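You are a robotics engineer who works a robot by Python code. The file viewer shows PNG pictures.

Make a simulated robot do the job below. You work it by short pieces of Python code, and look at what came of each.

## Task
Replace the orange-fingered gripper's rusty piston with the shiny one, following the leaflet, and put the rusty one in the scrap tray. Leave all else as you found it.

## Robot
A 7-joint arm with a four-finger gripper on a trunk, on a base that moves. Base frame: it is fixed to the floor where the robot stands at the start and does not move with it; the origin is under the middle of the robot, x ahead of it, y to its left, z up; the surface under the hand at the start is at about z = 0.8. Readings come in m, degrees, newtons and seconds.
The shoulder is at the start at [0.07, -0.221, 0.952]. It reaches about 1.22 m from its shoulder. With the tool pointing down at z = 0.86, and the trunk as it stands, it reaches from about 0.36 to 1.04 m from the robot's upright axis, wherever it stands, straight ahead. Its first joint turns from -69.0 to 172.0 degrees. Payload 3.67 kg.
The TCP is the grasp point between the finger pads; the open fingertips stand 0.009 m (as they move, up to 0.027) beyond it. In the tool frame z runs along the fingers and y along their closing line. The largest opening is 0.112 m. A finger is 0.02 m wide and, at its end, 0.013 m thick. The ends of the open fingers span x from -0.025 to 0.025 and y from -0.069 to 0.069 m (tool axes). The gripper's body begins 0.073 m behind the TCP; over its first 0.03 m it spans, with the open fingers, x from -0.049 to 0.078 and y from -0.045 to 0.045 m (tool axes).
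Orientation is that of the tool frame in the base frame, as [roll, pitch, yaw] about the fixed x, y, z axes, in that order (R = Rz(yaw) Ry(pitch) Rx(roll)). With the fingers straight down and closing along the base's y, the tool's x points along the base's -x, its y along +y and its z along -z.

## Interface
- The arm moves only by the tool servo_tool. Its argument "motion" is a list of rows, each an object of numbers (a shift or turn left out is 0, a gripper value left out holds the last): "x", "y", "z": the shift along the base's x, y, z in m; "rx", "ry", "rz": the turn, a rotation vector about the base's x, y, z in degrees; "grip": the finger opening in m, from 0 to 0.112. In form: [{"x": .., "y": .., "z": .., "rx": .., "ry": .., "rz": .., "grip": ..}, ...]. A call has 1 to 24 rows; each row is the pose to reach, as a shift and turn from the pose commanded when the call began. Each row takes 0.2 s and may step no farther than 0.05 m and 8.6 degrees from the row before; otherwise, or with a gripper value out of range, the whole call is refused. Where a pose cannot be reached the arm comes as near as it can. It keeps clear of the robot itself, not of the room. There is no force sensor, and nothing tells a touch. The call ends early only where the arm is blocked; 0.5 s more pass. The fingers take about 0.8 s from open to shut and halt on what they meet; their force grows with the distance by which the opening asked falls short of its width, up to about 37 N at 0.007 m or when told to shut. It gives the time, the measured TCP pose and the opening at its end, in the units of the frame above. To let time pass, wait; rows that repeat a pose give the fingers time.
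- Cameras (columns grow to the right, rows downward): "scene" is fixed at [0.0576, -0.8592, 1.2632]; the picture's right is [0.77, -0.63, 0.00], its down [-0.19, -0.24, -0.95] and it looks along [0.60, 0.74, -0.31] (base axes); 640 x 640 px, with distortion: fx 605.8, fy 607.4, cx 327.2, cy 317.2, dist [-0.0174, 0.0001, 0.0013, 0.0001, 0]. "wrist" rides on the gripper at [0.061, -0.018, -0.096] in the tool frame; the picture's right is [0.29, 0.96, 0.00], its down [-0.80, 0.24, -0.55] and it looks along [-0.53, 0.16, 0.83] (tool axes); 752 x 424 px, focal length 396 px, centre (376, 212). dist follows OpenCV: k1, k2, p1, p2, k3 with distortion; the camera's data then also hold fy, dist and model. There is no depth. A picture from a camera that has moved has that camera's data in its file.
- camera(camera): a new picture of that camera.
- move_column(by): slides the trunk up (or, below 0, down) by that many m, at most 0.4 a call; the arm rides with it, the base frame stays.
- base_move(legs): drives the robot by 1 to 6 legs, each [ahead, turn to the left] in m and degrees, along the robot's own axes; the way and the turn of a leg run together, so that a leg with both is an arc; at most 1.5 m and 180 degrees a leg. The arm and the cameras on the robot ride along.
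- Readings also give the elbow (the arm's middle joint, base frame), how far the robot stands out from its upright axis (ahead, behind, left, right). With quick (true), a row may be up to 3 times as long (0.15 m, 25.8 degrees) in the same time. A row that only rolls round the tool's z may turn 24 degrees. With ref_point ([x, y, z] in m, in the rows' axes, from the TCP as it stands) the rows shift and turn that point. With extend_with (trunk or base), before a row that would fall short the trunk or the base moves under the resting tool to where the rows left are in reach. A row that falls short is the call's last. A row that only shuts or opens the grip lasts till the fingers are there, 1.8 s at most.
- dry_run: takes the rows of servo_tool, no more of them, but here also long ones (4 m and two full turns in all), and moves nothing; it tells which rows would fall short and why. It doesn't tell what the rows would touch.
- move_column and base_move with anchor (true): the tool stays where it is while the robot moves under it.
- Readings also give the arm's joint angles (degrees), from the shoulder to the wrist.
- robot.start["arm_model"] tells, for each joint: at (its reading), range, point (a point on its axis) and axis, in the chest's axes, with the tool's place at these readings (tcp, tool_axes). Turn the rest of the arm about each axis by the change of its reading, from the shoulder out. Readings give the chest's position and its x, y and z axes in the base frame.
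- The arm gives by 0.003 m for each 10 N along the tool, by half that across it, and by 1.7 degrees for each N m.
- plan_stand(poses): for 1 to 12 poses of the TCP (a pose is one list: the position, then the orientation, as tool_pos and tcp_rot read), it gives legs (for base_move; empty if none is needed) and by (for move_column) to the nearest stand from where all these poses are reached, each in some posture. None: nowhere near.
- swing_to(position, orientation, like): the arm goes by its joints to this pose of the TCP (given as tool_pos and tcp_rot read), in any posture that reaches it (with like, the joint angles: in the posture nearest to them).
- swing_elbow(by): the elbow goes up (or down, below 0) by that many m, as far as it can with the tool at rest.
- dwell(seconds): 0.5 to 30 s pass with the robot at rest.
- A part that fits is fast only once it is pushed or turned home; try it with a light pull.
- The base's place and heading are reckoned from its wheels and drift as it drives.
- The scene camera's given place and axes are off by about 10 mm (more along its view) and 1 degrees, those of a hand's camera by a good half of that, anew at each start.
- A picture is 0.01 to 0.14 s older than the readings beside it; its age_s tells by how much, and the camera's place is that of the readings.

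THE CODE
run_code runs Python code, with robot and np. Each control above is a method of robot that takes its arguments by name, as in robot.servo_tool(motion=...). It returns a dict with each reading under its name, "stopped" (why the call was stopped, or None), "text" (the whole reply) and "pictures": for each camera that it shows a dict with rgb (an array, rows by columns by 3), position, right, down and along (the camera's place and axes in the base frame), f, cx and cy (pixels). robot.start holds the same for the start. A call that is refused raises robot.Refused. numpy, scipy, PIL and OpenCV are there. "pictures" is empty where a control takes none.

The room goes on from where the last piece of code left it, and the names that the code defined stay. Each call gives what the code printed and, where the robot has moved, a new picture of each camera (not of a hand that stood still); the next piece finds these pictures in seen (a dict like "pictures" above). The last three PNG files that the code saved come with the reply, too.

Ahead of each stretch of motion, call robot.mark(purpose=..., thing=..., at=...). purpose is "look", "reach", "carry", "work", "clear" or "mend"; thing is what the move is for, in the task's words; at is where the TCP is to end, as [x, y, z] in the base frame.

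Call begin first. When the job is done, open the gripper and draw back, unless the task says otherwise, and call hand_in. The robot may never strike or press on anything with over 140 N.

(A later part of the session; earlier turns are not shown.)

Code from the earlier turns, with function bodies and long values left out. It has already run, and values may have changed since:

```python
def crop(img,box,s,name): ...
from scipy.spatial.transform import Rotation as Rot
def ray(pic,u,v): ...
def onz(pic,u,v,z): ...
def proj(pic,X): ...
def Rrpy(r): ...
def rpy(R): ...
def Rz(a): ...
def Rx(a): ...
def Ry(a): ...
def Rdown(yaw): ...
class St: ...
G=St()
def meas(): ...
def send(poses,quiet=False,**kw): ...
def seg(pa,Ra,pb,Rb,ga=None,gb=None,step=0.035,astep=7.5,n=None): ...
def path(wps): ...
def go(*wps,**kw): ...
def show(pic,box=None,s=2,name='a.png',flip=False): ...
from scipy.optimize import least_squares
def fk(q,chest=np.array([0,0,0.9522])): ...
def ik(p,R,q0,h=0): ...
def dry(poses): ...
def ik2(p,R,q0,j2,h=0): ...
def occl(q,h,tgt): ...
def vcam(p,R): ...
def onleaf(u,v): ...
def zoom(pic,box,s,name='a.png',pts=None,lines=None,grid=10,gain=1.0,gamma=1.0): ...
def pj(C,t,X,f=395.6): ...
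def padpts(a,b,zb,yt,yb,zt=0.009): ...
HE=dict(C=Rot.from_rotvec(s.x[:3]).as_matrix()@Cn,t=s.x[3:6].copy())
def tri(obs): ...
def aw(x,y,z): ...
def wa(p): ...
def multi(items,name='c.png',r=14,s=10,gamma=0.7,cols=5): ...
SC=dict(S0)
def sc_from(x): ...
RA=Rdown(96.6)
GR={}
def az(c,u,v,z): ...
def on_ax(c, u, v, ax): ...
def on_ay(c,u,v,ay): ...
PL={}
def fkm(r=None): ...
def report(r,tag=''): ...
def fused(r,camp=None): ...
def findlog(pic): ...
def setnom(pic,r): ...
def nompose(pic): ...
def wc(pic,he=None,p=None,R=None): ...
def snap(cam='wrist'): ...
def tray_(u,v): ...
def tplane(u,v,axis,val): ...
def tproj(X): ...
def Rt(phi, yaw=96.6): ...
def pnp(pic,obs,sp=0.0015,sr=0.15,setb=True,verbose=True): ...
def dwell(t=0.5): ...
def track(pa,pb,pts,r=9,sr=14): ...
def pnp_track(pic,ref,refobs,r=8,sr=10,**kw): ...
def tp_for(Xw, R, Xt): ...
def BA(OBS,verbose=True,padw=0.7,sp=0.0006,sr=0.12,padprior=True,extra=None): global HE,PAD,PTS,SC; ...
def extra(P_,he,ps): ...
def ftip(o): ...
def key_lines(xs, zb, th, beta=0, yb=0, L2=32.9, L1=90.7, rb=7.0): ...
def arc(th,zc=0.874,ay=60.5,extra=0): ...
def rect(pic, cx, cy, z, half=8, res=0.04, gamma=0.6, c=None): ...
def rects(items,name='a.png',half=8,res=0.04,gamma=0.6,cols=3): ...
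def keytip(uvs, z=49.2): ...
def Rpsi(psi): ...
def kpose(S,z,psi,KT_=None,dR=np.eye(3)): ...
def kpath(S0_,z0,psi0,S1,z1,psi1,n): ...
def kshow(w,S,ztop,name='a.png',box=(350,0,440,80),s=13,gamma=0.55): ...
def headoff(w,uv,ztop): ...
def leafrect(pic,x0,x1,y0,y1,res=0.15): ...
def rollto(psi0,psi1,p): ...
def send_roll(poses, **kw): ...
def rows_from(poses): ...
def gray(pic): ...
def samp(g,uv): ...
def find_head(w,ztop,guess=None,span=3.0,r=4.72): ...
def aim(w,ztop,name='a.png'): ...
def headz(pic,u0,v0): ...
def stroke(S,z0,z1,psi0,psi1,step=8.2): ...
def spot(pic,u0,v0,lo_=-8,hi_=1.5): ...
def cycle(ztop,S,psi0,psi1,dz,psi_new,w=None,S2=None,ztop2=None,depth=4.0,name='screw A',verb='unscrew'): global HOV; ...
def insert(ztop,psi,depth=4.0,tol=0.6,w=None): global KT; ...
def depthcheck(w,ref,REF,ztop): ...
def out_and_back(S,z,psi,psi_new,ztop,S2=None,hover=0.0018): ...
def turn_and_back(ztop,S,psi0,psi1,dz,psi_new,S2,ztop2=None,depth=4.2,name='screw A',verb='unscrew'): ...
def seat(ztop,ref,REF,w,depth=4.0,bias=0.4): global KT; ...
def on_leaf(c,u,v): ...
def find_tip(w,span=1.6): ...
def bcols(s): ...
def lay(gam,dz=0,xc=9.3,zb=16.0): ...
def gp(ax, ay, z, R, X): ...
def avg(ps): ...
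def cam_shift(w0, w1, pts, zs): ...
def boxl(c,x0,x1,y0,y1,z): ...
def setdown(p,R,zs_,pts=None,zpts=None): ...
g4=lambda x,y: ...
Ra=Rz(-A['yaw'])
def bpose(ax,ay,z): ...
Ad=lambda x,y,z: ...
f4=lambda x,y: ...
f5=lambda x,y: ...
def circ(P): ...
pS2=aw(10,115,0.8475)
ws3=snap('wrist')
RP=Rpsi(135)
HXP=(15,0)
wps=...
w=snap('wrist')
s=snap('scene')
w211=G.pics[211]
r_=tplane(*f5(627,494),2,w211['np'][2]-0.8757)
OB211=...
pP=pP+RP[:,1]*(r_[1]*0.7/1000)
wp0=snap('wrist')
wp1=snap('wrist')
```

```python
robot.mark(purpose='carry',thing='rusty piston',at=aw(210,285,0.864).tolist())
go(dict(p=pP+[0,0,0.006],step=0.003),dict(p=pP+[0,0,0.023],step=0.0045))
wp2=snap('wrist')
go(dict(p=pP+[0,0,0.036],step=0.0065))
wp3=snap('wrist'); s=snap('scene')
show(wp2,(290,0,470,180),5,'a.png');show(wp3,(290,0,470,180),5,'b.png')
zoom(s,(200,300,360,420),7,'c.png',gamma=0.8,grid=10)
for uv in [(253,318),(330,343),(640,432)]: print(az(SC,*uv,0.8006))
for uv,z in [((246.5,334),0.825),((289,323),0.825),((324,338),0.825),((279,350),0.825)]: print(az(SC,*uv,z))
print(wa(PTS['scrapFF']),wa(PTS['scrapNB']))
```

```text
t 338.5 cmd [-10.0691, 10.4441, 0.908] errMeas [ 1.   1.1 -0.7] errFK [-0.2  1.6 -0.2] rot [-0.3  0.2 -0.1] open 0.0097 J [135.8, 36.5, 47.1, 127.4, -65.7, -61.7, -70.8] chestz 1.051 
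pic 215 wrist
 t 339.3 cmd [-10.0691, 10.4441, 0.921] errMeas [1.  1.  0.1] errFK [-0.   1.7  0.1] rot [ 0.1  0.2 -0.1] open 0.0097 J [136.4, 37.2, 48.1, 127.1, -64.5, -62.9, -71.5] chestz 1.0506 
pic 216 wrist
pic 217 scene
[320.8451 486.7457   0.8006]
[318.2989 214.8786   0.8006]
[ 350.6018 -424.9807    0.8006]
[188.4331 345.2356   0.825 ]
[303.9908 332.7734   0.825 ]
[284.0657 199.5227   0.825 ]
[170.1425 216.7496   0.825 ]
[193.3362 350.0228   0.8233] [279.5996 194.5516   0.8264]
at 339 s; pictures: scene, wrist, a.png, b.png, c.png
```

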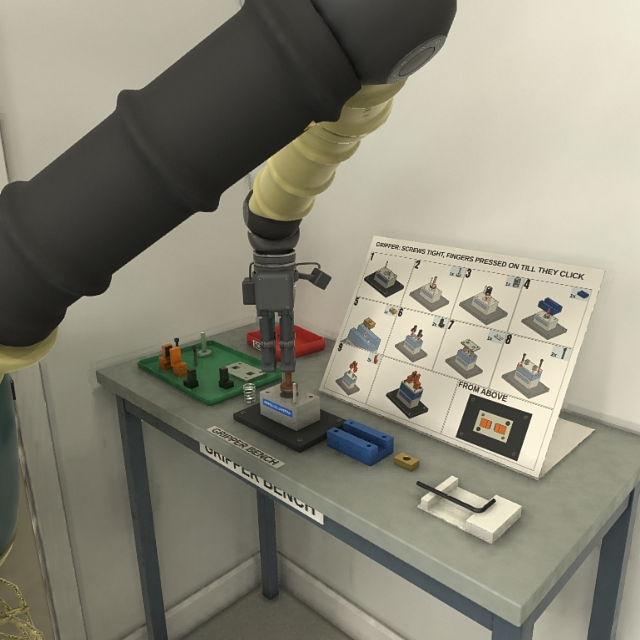

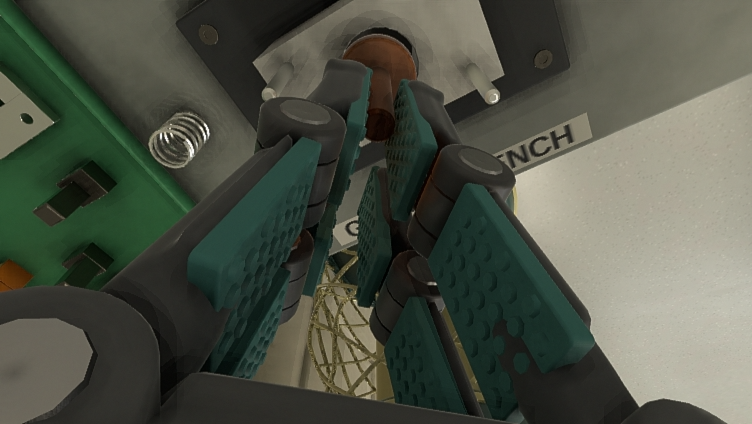

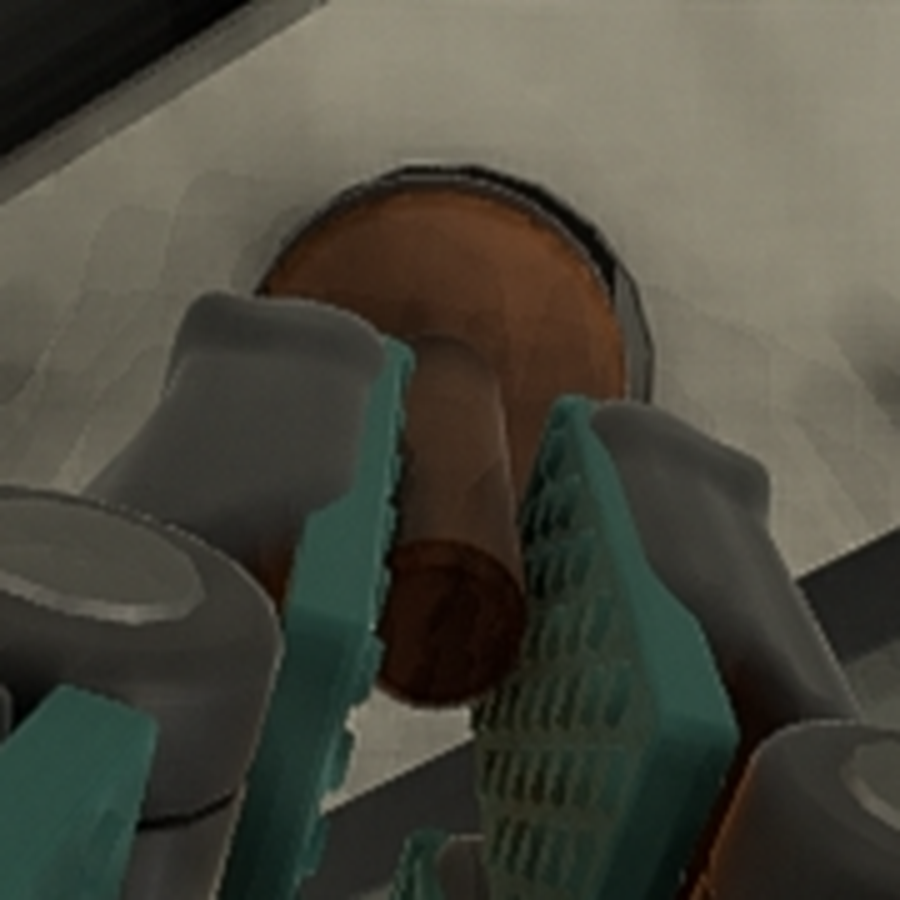

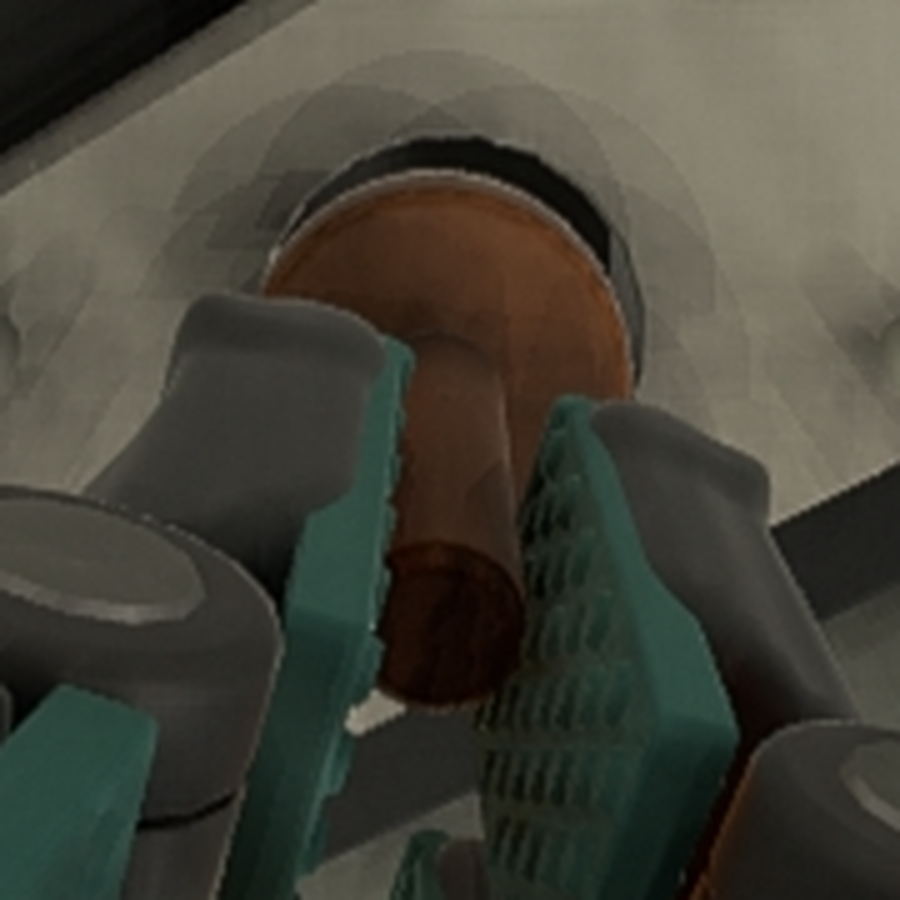

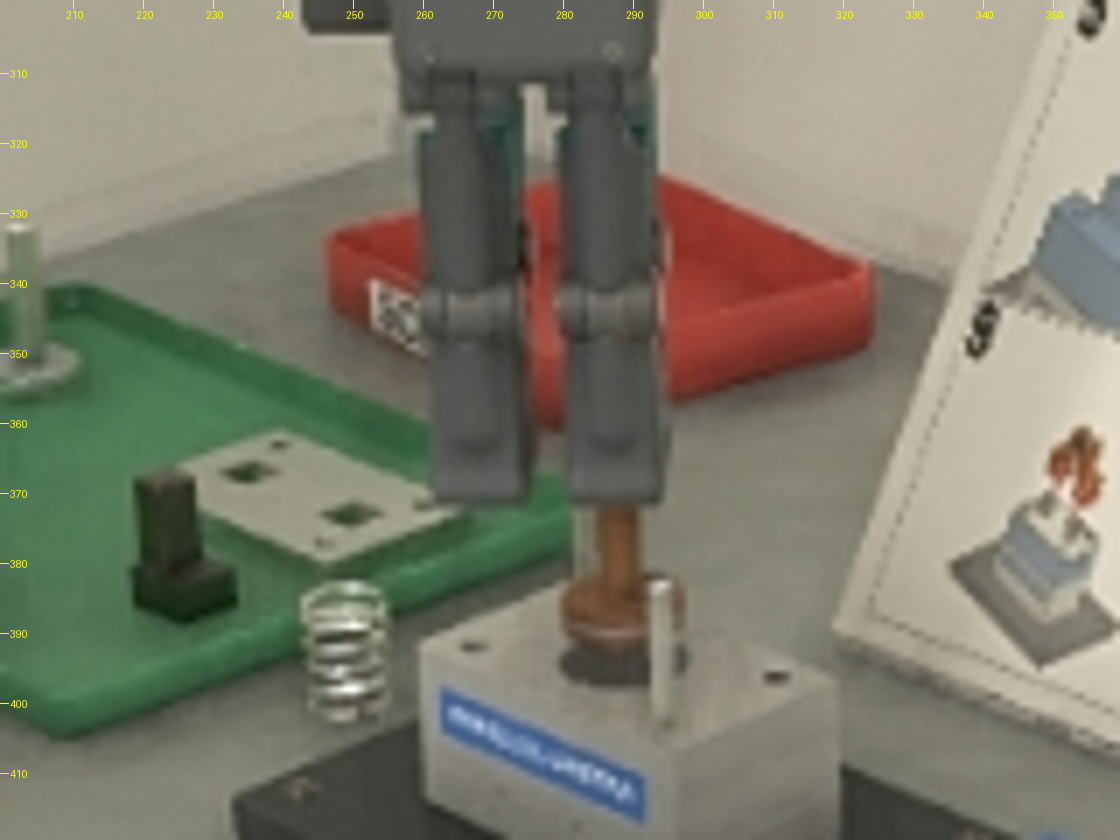

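```python
pX=gp(226,272,0.8635,RA,HXP)
robot.mark(purpose='carry',thing='rusty piston',at=pX.tolist())
wps=[dict(p=pP+Ad(0,0,66),step=0.016),dict(p=pP+Ad(6,22,74),n=1),dict(p=gp(50,120,0.955,Rpsi(118),HXP),R=Rpsi(118),step=0.042),dict(p=gp(205,255,0.925,Rpsi(93),HXP),R=Rpsi(93),step=0.045),dict(p=pX+Ad(-2,-2,40),R=RA,n=1),dict(p=pX+Ad(0,0,18),n=1),dict(p=pX+Ad(0,0,7),n=1)]
print(dry(path(wps))['text'][:0])
go(*wps)
w=snap('wrist'); s=snap('scene')
zoom(s,(230,290,350,380),9,'c.png',gamma=0.8,grid=10)
```

```text
every row is in reach

 t 342.5 cmd [226.0, 287.0, 0.8705] errMeas [-0.1 -0.7  2.2] errFK [0.  0.8 4.2] rot [0.2 0.  0.2] open 0.0097 J [121.2, -1.4, 50.4, 81.5, -47.4, -61.6, -36.6] chestz 1.0503 
pic 218 wrist
pic 219 scene
at 342 s; pictures: scene, wrist, c.png
```

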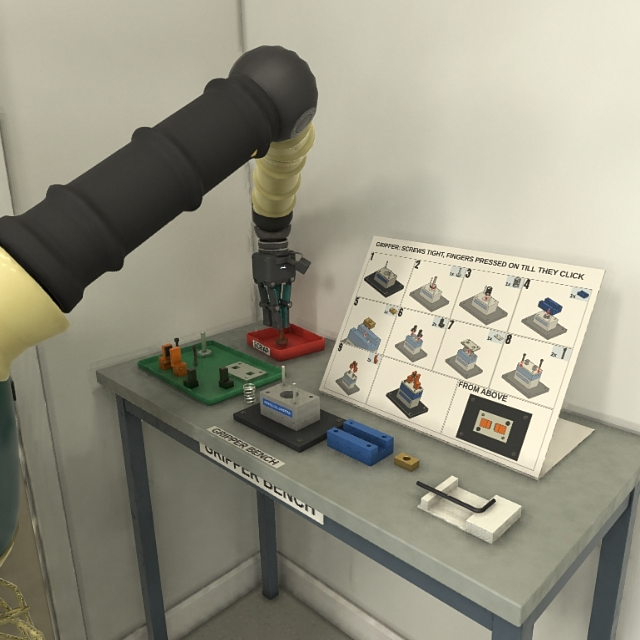

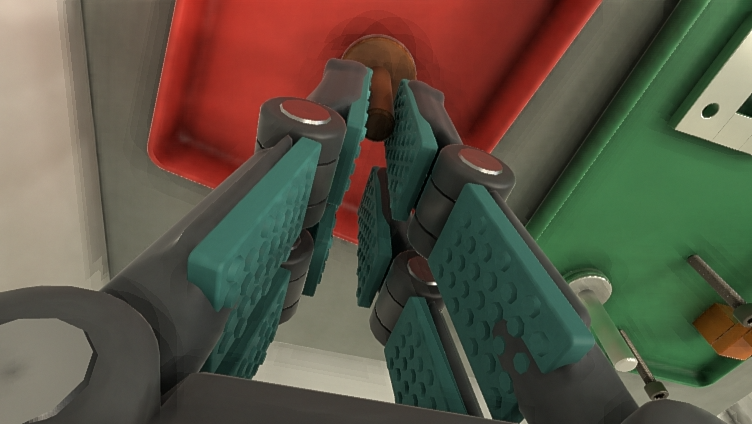

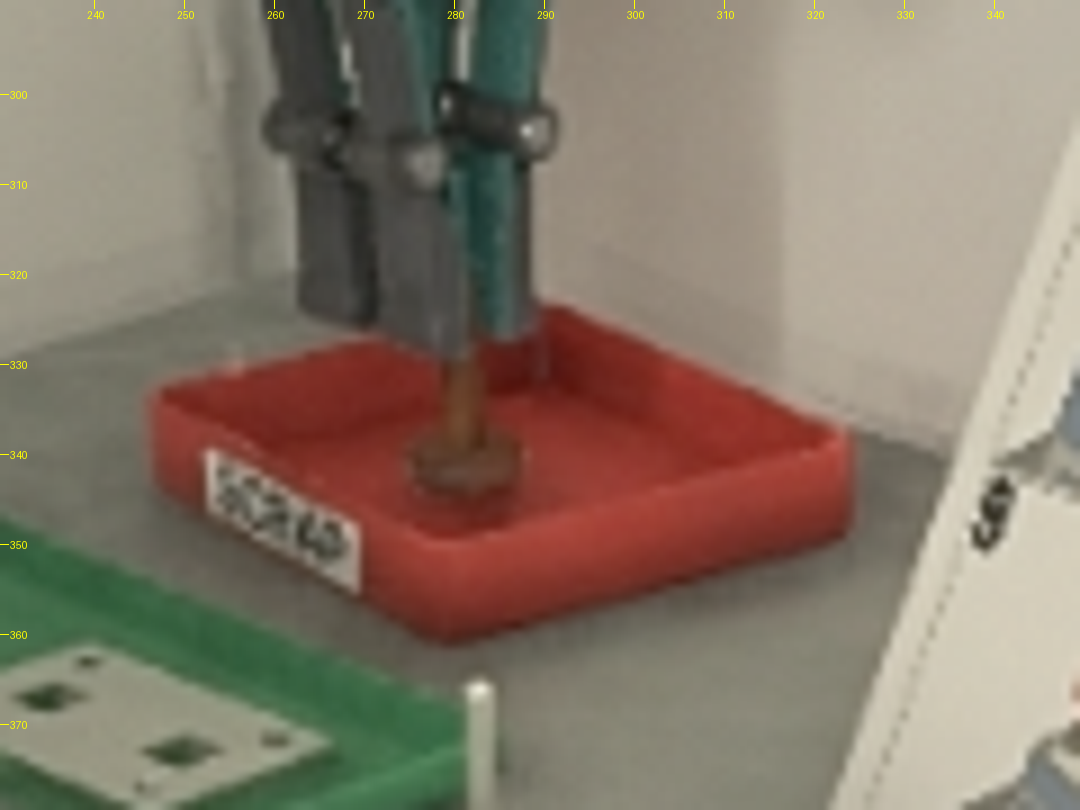

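```python
w0=w
go(dict(p=pX,step=0.0025),dict(p=pX-[0,0,0.0015],n=1))
w=snap('wrist')
pts=[(710,110),(676,130),(149,152),(592,272),(692,258),(657,390)]; zs=[0.8105,0.8105,0.825,0.812,0.805,0.846]
print(cam_shift(w0,w,pts,zs))
```

```text
t 343.4 cmd [226.0, 287.0, 0.862] errMeas [-0.9  0.5  3.1] errFK [0.3 1.5 4.4] rot [ 0.2 -0.   0.2] open 0.0097 J [120.8, -1.7, 50.0, 81.5, -47.6, -61.0, -36.5] chestz 1.0504 
pic 220 wrist
(array([-0.186 ,  0.3711, -7.5129]), np.float64(0.2659481583351655), np.int64(5))
at 343 s; pictures: scene, wrist
```

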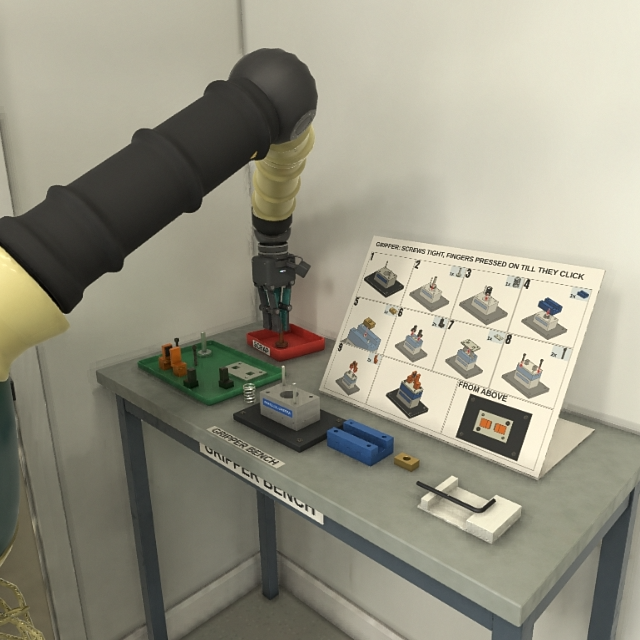

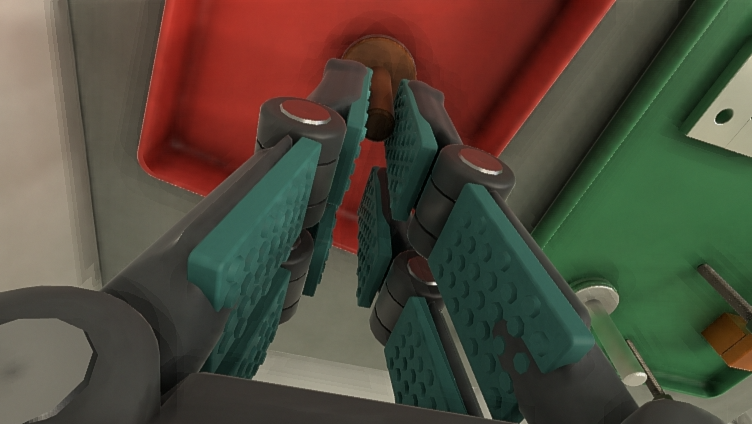

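```python
robot.mark(purpose='clear',thing='rusty piston',at=(pX+[0,0,0.035]).tolist())
go(dict(p=pX,n=1),dict(p=pX,g=0.024,n=1))
w=snap('wrist'); print(find_head(w,w['np'][2]-0.0093,guess=HXP,r=4.95))
go(dict(p=pX+[0,0,0.026],step=0.013),quiet=True)
print(wa(PTS['pistop']),wa(PTS['pisdisc']))
pN=gp(82,356,0.864,RA,HXP)
robot.mark(purpose='reach',thing='shiny piston',at=pN.tolist())
wps=[dict(p=pX+Ad(-18,10,44),n=1),dict(p=pN+Ad(14,-8,42),step=0.045),dict(p=pN+Ad(0,0,33),n=1),dict(p=pN+Ad(0,0,25),step=0.004)]
print(dry(path(wps))['text'][:0])
go(*wps)
w=snap('wrist'); s=snap('scene')
show(w,(290,0,470,180),5,'a.png')
```

```text
t 344.1 cmd [226.0, 287.0, 0.8635] errMeas [0.2 1.7 0.6] errFK [0.8 0.9 2.4] rot [ 0.2 -0.1  0.2] open 0.0234 J [120.8, -1.7, 49.9, 81.5, -47.6, -60.9, -36.5] chestz 1.0502 
pic 221 wrist
(array([15.25, -0.1 ,  9.3 ]), np.float64(0.18373307974617561))
[ 82.562  356.5265   0.8547] [ 81.8632 355.0672   0.8117]
every row is in reach

 t 346.7 cmd [82.0, 371.0, 0.889] errMeas [ 0.4  0.4 -0.2] errFK [0.3 0.8 2.2] rot [ 0.2 -0.1  0.2] open 0.0234 J [129.7, -6.0, 54.6, 96.4, -45.6, -55.2, -22.1] chestz 1.0509 
pic 222 wrist
pic 223 scene
at 347 s; pictures: scene, wrist, a.png
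```

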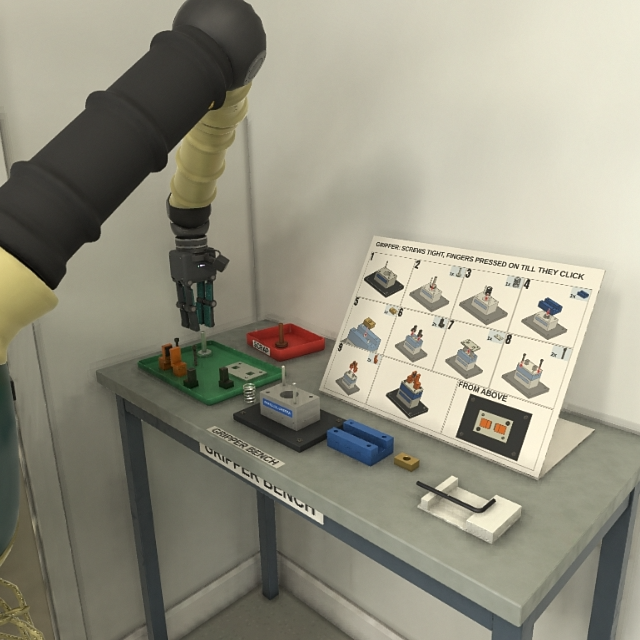

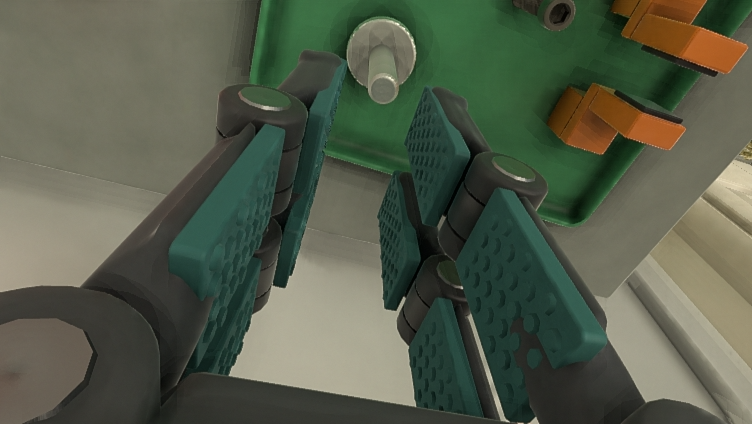

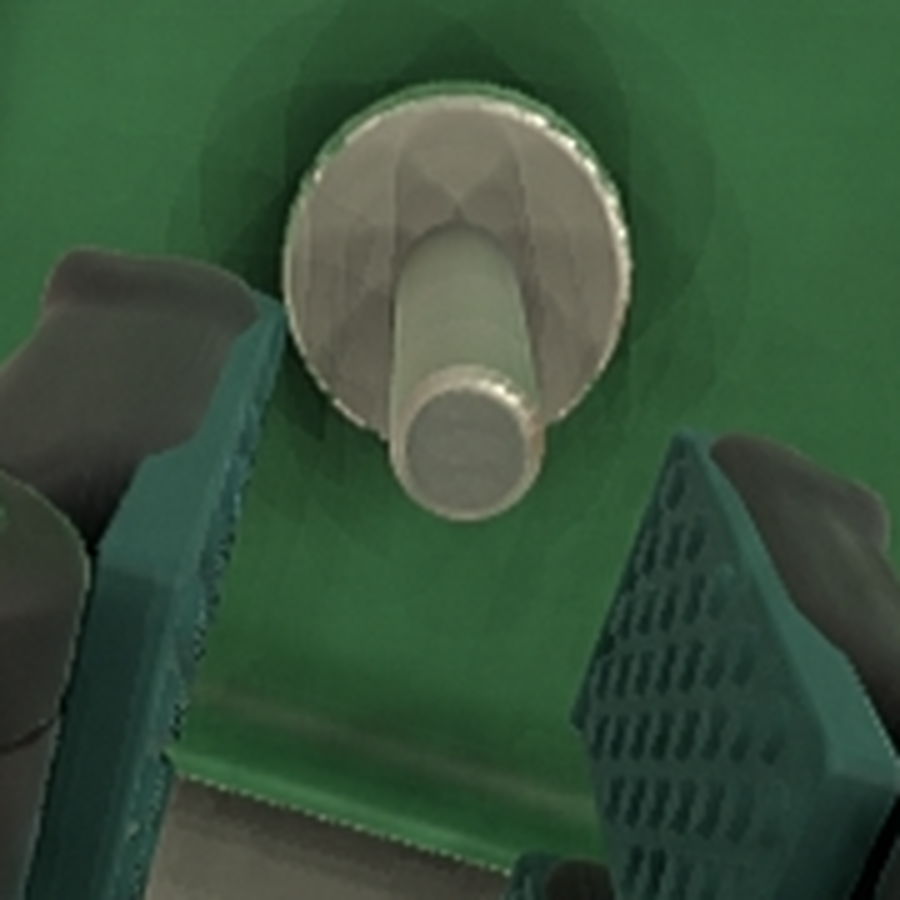

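```python
w=G.pics[222]
g5=lambda x,y:((x/5+290-0.5),(y/5-0.5))
r_=tplane(*g5(467,451),2,w['np'][2]-0.8555); d_=tplane(*g5(457,271),2,w['np'][2]-0.8125); print(r_,d_)
m=(r_+d_)/2
pN=pN+RA[:,0]*((m[0]-15.2)/1000)+RA[:,1]*(m[1]*0.8/1000)
go(dict(p=pN+[0,0,0.005],step=0.01),dict(p=pN,step=0.0025))
wn0=snap('wrist')
go(dict(p=pN,g=0.0,n=1))
wn1=snap('wrist')
show(wn0,(290,0,470,180),5,'a.png');show(wn1,(290,0,470,180),5,'b.png')
```

```text
[17.9916  1.028  33.9931] [19.4197  0.5897 76.9931]
 t 348.0 cmd [81.3529, 367.4944, 0.864] errMeas [1.1 0.7 0.6] errFK [1.2 0.9 1.4] rot [ 0.2 -0.1  0.1] open 0.0234 J [128.3, -6.5, 53.3, 97.0, -47.0, -53.1, -21.3] chestz 1.0518 
pic 224 wrist
 t 348.6 cmd [81.3529, 367.4944, 0.864] errMeas [1.1 0.6 0.4] errFK [0.9 0.9 0.4] rot [0.3 0.  0.1] open 0.0101 J [128.2, -6.5, 53.3, 97.0, -47.0, -53.1, -21.3] chestz 1.0518 
pic 225 wrist
at 349 s; pictures: scene, wrist, a.png, b.png
```

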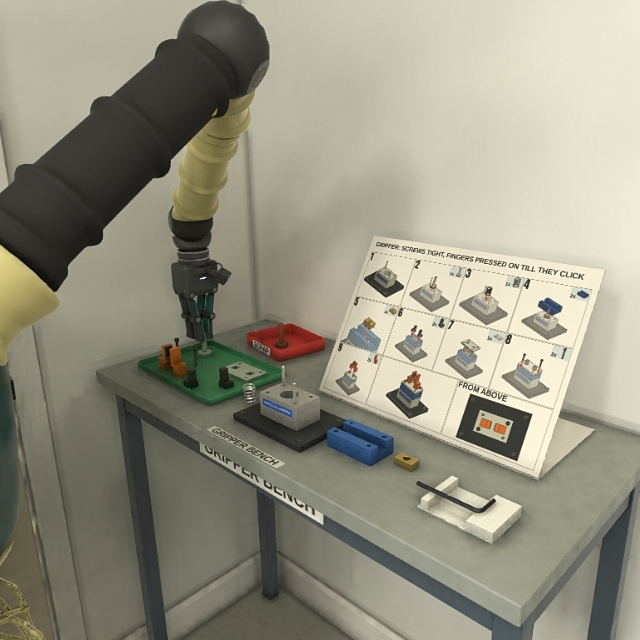

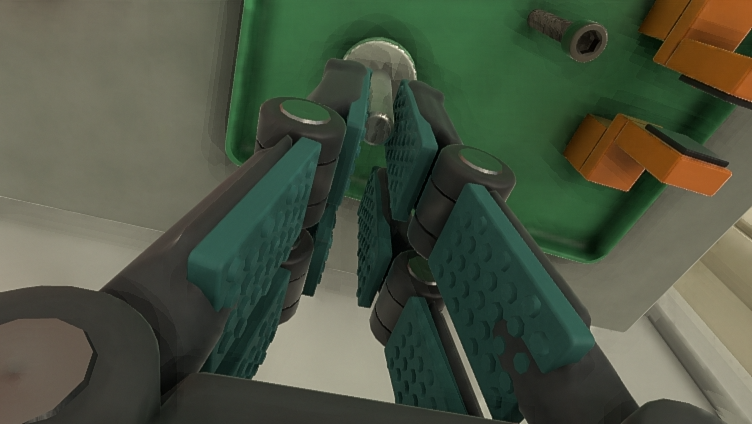

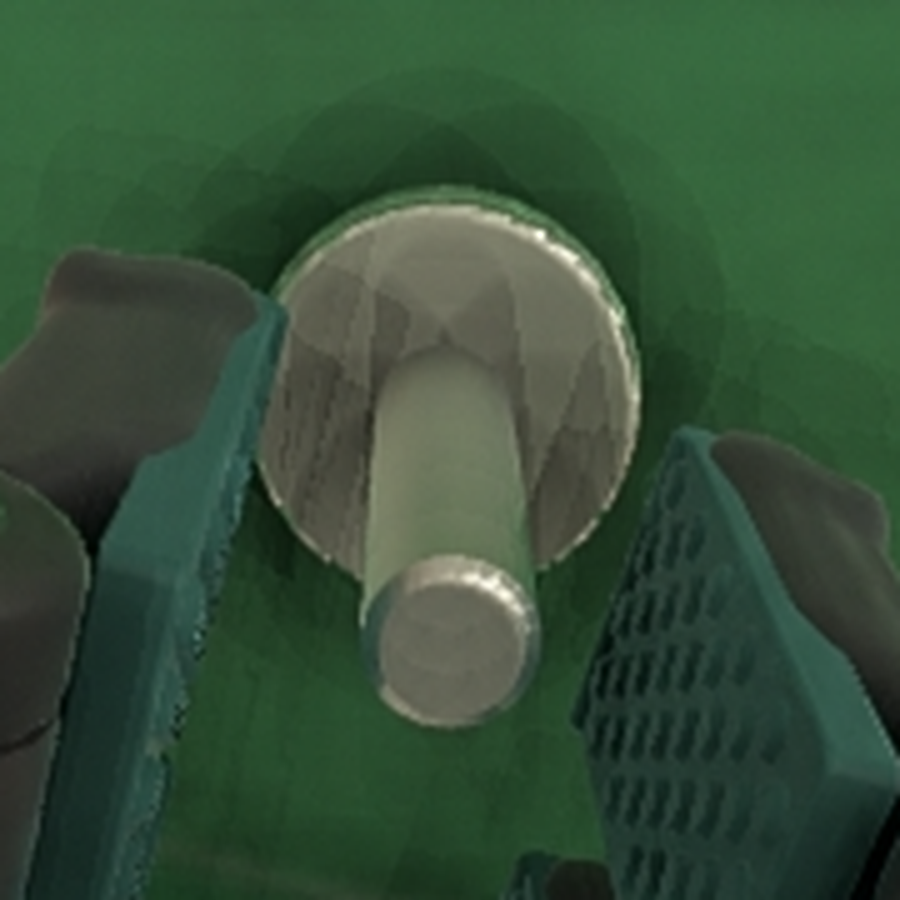

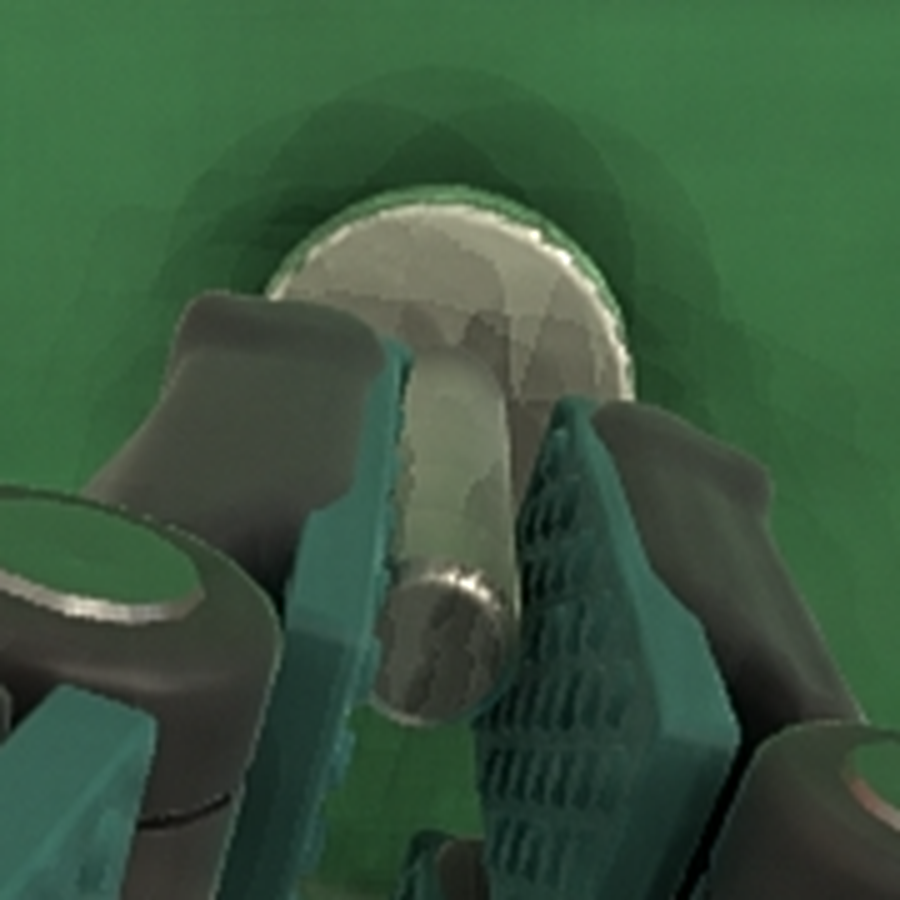

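```python
pP2=GR['pi']+RP[:,0]*0.0011
robot.mark(purpose='carry',thing='shiny piston',at=pP2.tolist())
wps=[dict(p=pN+Ad(0,0,8),n=1),dict(p=pN+Ad(0,-6,35),n=1),dict(p=pN+Ad(-6,-60,70),R=Rpsi(96),step=0.035),dict(p=gp(40,130,0.955,Rpsi(118),HXP),R=Rpsi(118),step=0.045),dict(p=pP2+Ad(4,16,73),R=Rpsi(133),step=0.04),dict(p=pP2+Ad(0,0,66),R=RP,n=1),dict(p=pP2+Ad(0,0,46),step=0.01),dict(p=pP2+Ad(0,0,36),step=0.005)]
print(dry(path(wps))['text'][:0])
go(*wps)
w=snap('wrist'); s=snap('scene')
show(w,(290,0,470,180),5,'a.png')
zoom(s,(250,350,330,420),12,'c.png',gamma=0.8,grid=5)
```

```text
every row is in reach

 t 352.4 cmd [-9.2912, 9.6663, 0.921] errMeas [-1.   0.1 -1. ] errFK [ 0.1 -0.4 -0.7] rot [-0.1 -0.1 -0.2] open 0.0101 J [136.3, 37.5, 48.1, 127.2, -65.2, -63.1, -71.2] chestz 1.0528 
pic 226 wrist
pic 227 scene
at 352 s; pictures: scene, wrist, a.png, c.png
```

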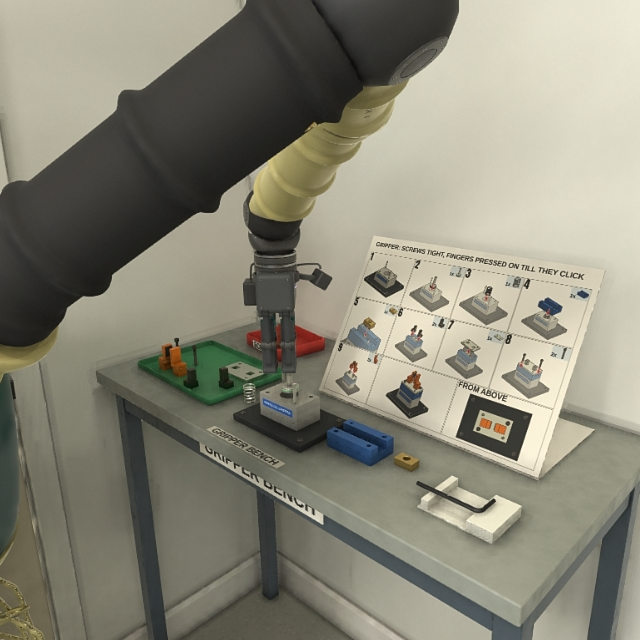

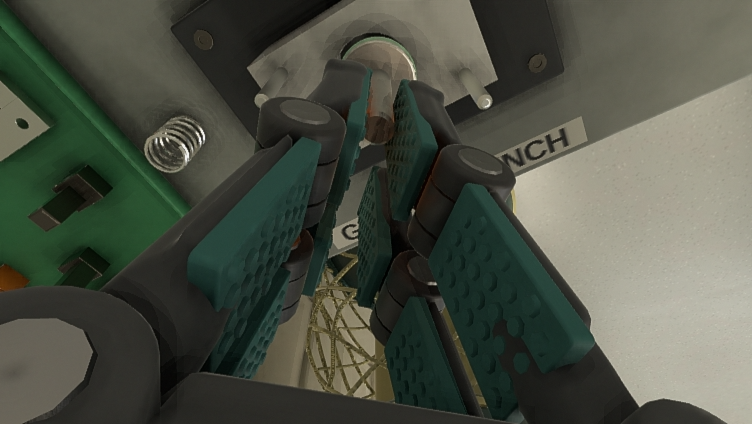

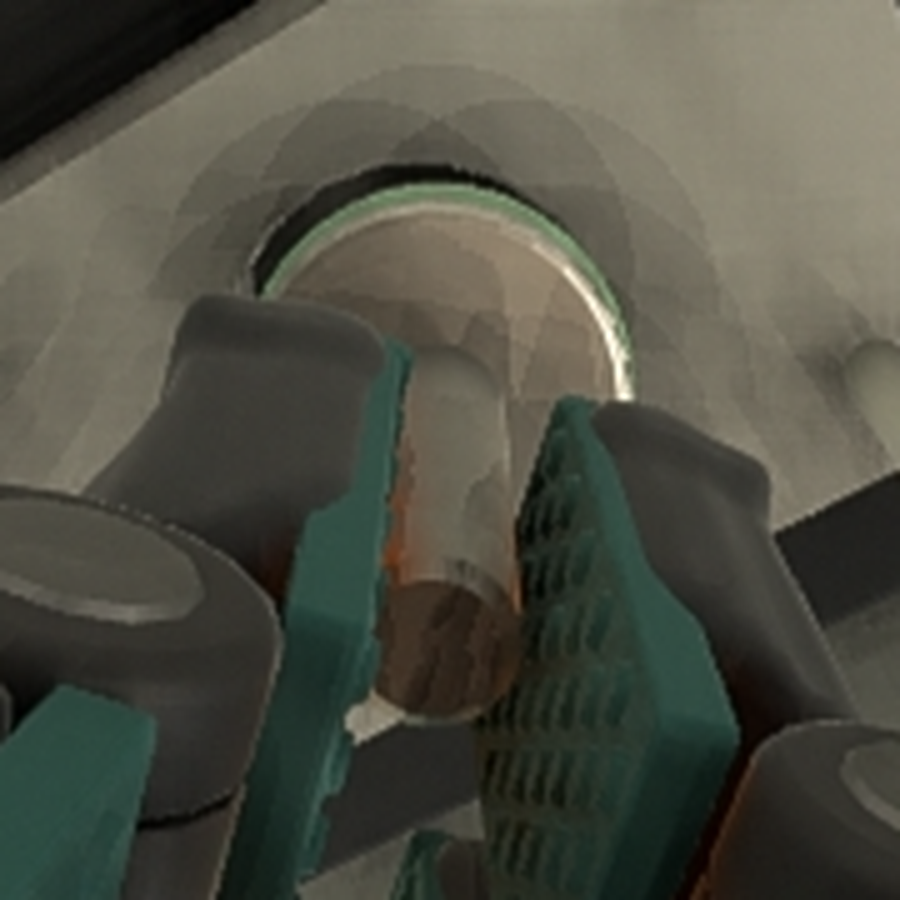

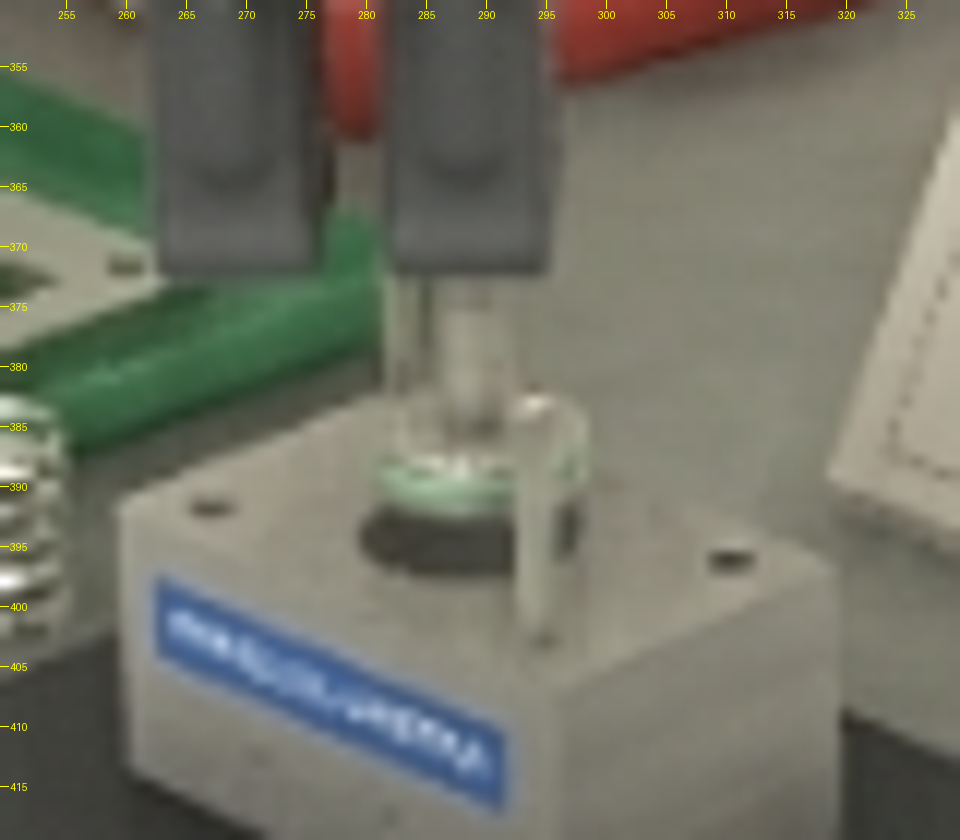

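```python
def relpose(pic,ref,feats,r=8,sr=12,verbose=True,rot=True,thr=0.8):
    # feats: list of ((u,v),z): static scene points in ref; returns TCP pose of pic given ref's pose
    cr=wc(ref); X=np.array([onz(cr,u,v,z) for (u,v),z in feats]); uv=np.array([f[0] for f in feats],float)
    pred=proj(wc(pic),X); t=track(ref,pic,[(a,b) for a,b in zip(uv,pred)],r,sr); ok=t[:,2]>thr
    p0,R0=nompose(pic); pr,Rr=(ref['bp'],ref['bR']) if 'bp' in ref else nompose(ref)
    def f(x):
        c=wc(pic,HE,p0+x[3:],Rot.from_rotvec(x[:3]).as_matrix()@R0)
        return np.r_[((proj(c,X[ok])-t[ok,:2])/0.3).ravel(),np.degrees(x[:3])/0.2,x[3:]/0.003]
    s=least_squares(f,np.zeros(6),x_scale=0.001,loss='soft_l1',f_scale=2)
    p=p0+s.x[3:]; R=Rot.from_rotvec(s.x[:3]).as_matrix()@R0; pic['bp'],pic['bR']=p,R
    if verbose: print('rel',pic['id'],'to',ref['id'],'dA',np.round(Ra@(p-pr)*1000,2),'drot',np.round(Ra@Rot.from_matrix(R@Rr.T).as_rotvec(degrees=True),2),'match',t[:,2].round(2),'res',np.round(np.abs(s.fun[:-6]*0.3).reshape(-1,2).max(1),1))
    return p,R
def tpt(pic,X):  # A-frame position of tool point X (mm)
    p,R=(pic['bp'],pic['bR']) if 'bp' in pic else nompose(pic); return wa(p+R@np.array(X,float)/1000)
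w226=G.pics[226]
F216=[((208.5,34.5),0.812),((543.5,58.5),0.812),((492,96.5),0.886),((503,75),0.853),((253,63),0.853),((569,66),0.812),((176,24),0.812),((591,137),0.8006),((27,119),0.8105)]
for q in (w226,wp2,wp1): relpose(q,wp3,F216)
def arcfit(pic,zt,r,guess,a0,a1,sign,span=2.5,d=0.35,ch=None):
    g=np.log(gray(pic)+10); an=np.radians(np.arange(a0,a1+1,4)); U=np.c_[np.cos(an),np.sin(an),0*an]; best=(-9,)
    def sc(x,y):
        c=np.array([x,y,zt]); dd=sign*(samp(g,tproj(c+U*(r+d)))-samp(g,tproj(c+U*(r-d)))); return np.clip(dd,-0.2,0.8).mean()
    for st,sp_ in ((0.25,span),(0.05,0.3)):
        for x in np.arange(-sp_,sp_+1e-9,st)+guess[0]:
            for y in np.arange(-sp_,sp_+1e-9,st)+guess[1]:
                v=sc(x,y)
                if v>best[0]: best=(v,x,y)
        guess=best[1:]
    return np.round(best[1:],2),round(best[0],2)
for q in (wp1,wp2,wp3,w226):
    zt=(q.get('bp',q['np'])[2]-0.853)*1000
    print(q['id'],'bore',arcfit(q,zt,15.3,(15,0),-40,50,1),zt.round(1))
for q,rt in ((wp2,(450,625)),(wp3,(450,625)),(w226,(443,648))): print('rod top',tplane(*g5(*rt),2,0.009))
print('disc shiny',circ([tplane(*g5(*q),2,0.0512) for q in [(440,200),(280,290),(340,225),(540,232),(600,295),(632,385)]]))
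print('disc rusty',circ([tplane(*g5(*q),2,0.0515) for q in [(440,180),(270,285),(330,215),(540,212),(600,275),(630,385)]]))
print('shiny full',circ([tplane(*g5(*q),2,0.0512) for q in [(440,202),(640,385),(262,470),(330,555),(560,555),(600,290),(300,290)]]))
```

```text
rel 226 to 216 dA [ 0.19 -2.64 -0.68] drot [-0.31 -0.18 -0.06] match [0.85 0.83 0.94 0.99 0.98 0.98 0.99 0.97 0.97] res [0.1 0.5 0.1 0.1 0.2 0.1 0.  0.4 0. ]
rel 215 to 216 dA [ -0.43   0.08 -13.8 ] drot [-0.29  0.16 -0.06] match [0.69 0.86 0.92 0.99 0.99 0.99 0.97 0.97 0.79] res [0.1 0.3 0.3 0.1 0.3 0.1 0.4]
rel 214 to 216 dA [ -0.45  -1.14 -36.01] drot [-0.11  0.14  0.08] match [0.62 0.69 0.89 0.98 0.98 0.99 0.98 0.98 0.45] res [0.7 0.6 0.3 0.3 0.3 0.2]
214 bore (array([15.  , -0.45]), np.float64(0.76)) 32.0
215 bore (array([16. ,  0.5]), np.float64(0.77)) 54.2
216 bore (array([15.65,  1.2 ]), np.float64(0.73)) 68.0
226 bore (array([13.4 , -0.45]), np.float64(0.49)) 67.4
rod top [15.8773  0.2109  9.    ]
rod top [15.8773  0.2109  9.    ]
rod top [14.4932  0.2337  9.    ]
disc shiny (array([15.48, -0.03]), 13.88)
disc rusty (array([16.72, -0.42]), 13.78)
shiny full (array([15.28,  0.67]), 13.86)
at 352 s; pictures: none, as the robot has not moved
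```

```python
pP2=pP2+RP[:,0]*(-0.0007)+RP[:,1]*(-0.00065)
go(dict(p=pP2+Ad(0,0,32),n=1),dict(p=pP2+Ad(0,0,29.5),n=1))
w=snap('wrist'); relpose(w,wp3,F216)
zt=(w['bp'][2]-0.853)*1000; print(arcfit(w,zt,15.3,(14.2,0),-40,50,1),zt)
print('piston centre A',tpt(w,[14.2,0.3,58]),' ref grasp',tpt(wp1,[15.2,-0.45,32]),' ref mouth',tpt(wp2,[15.5,0.1,55]))
show(w,(290,0,470,180),5,'a.png')
```

```text
t 353.3 cmd [-9.3266, 10.6209, 0.9145] errMeas [ 0.8 -0.6  0. ] errFK [ 1.5  0.  -0.6] rot [-0.1 -0.  -0.3] open 0.0101 J [135.8, 37.1, 47.8, 127.1, -65.6, -62.5, -70.9] chestz 1.0528 
pic 228 wrist
rel 228 to 216 dA [ 1.92 -1.26 -6.82] drot [-0.26 -0.2  -0.11] match [0.82 0.84 0.95 0.99 0.98 0.99 0.98 0.99 0.97] res [0.1 0.1 0.1 0.1 0.  0.  0.1 0.  0.1]
(array([14.45,  0.1 ]), np.float64(0.18)) 61.22541527762249
piston centre A [ 1.8609 -0.548   0.8562]  ref grasp [ 0.5983 -0.4213  0.853 ]  ref mouth [0.2305 0.0013 0.8522]
at 353 s; pictures: scene, wrist, a.png
```

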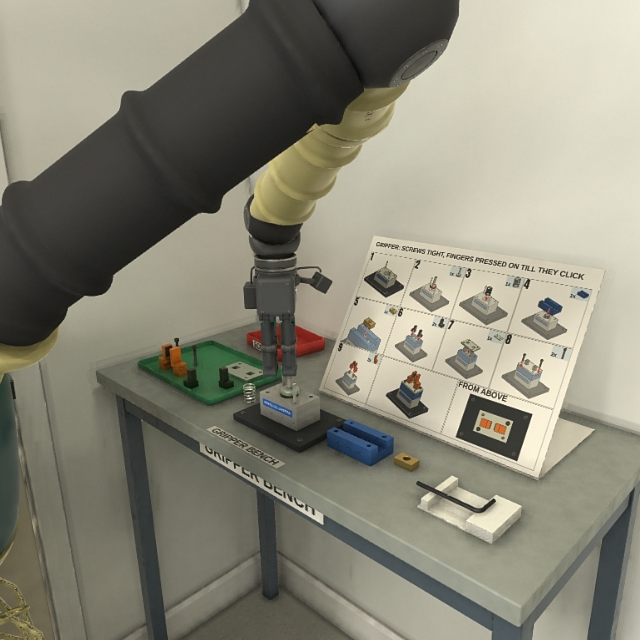

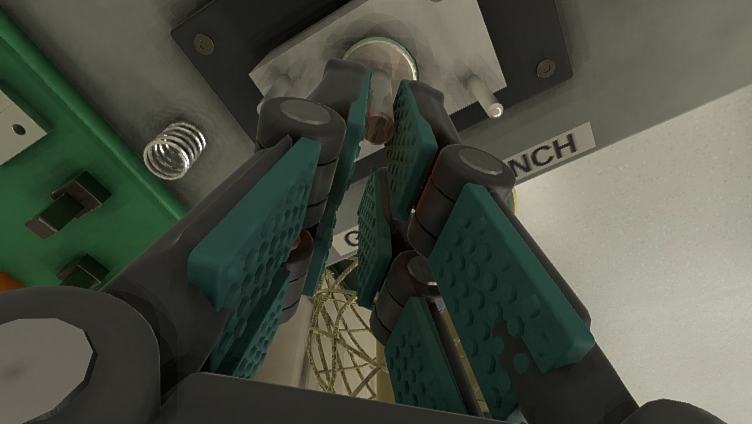

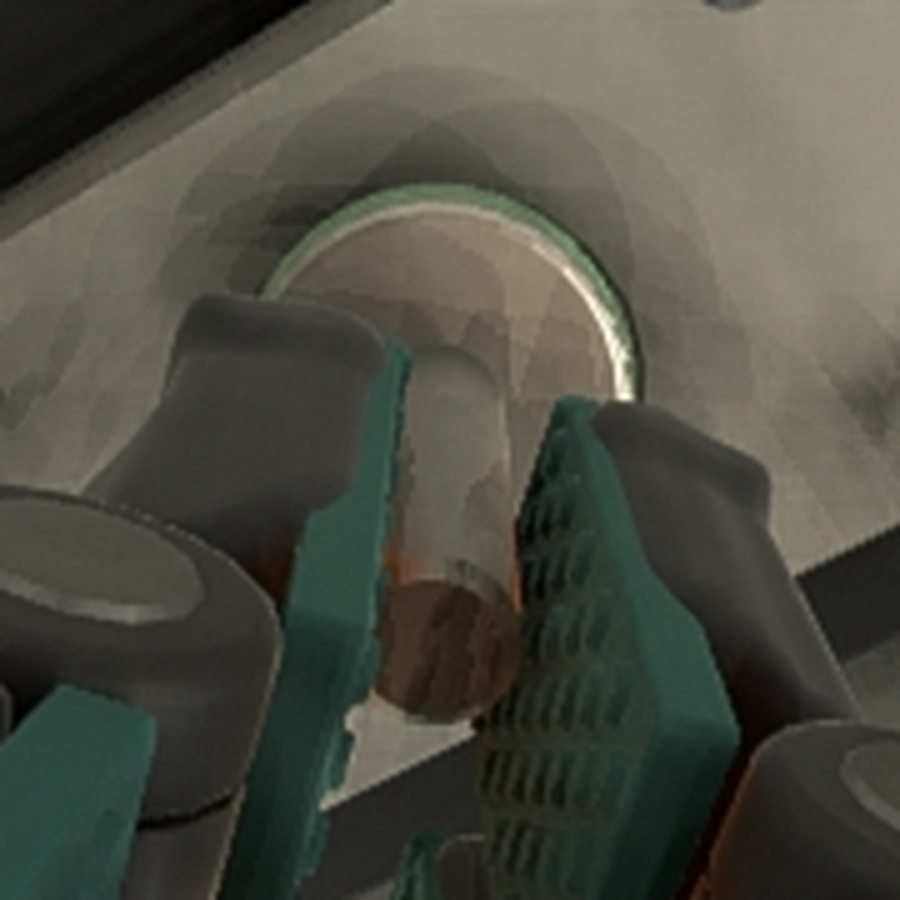

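```python
pP2=pP2+Ad(-1.1,0,0)
go(dict(p=pP2+Ad(0,0,28),n=1))
w=snap('wrist'); relpose(w,wp3,F216)
e=tpt(w,[14.2,0.3,58]); print('piston centre A',e,' bore',tpt(wp2,[16.0,0.5,54.2]),tpt(wp3,[15.65,1.2,68]))
show(w,(290,0,470,180),5,'a.png')
```

```text
t 353.9 cmd [-10.4266, 10.6209, 0.913] errMeas [ 1.  -1.  -0.4] errFK [ 0.9  0.1 -0.7] rot [-0.2 -0.1 -0.1] open 0.0101 J [135.8, 37.1, 47.7, 127.4, -65.9, -62.3, -70.7] chestz 1.0528 
pic 229 wrist
rel 229 to 216 dA [-0.09 -1.6  -8.72] drot [-0.29 -0.24 -0.08] match [0.79 0.88 0.93 0.99 0.98 0.99 0.98 0.99 0.96] res [0.1 0.1 0.1 0.1 0.  0.1 0.1 0.1]
piston centre A [-0.1099 -0.9123  0.8543]  bore [ 0.3066 -0.6328  0.853 ] [ 0.0966 -0.6475  0.853 ]
at 354 s; pictures: scene, wrist, a.png
```

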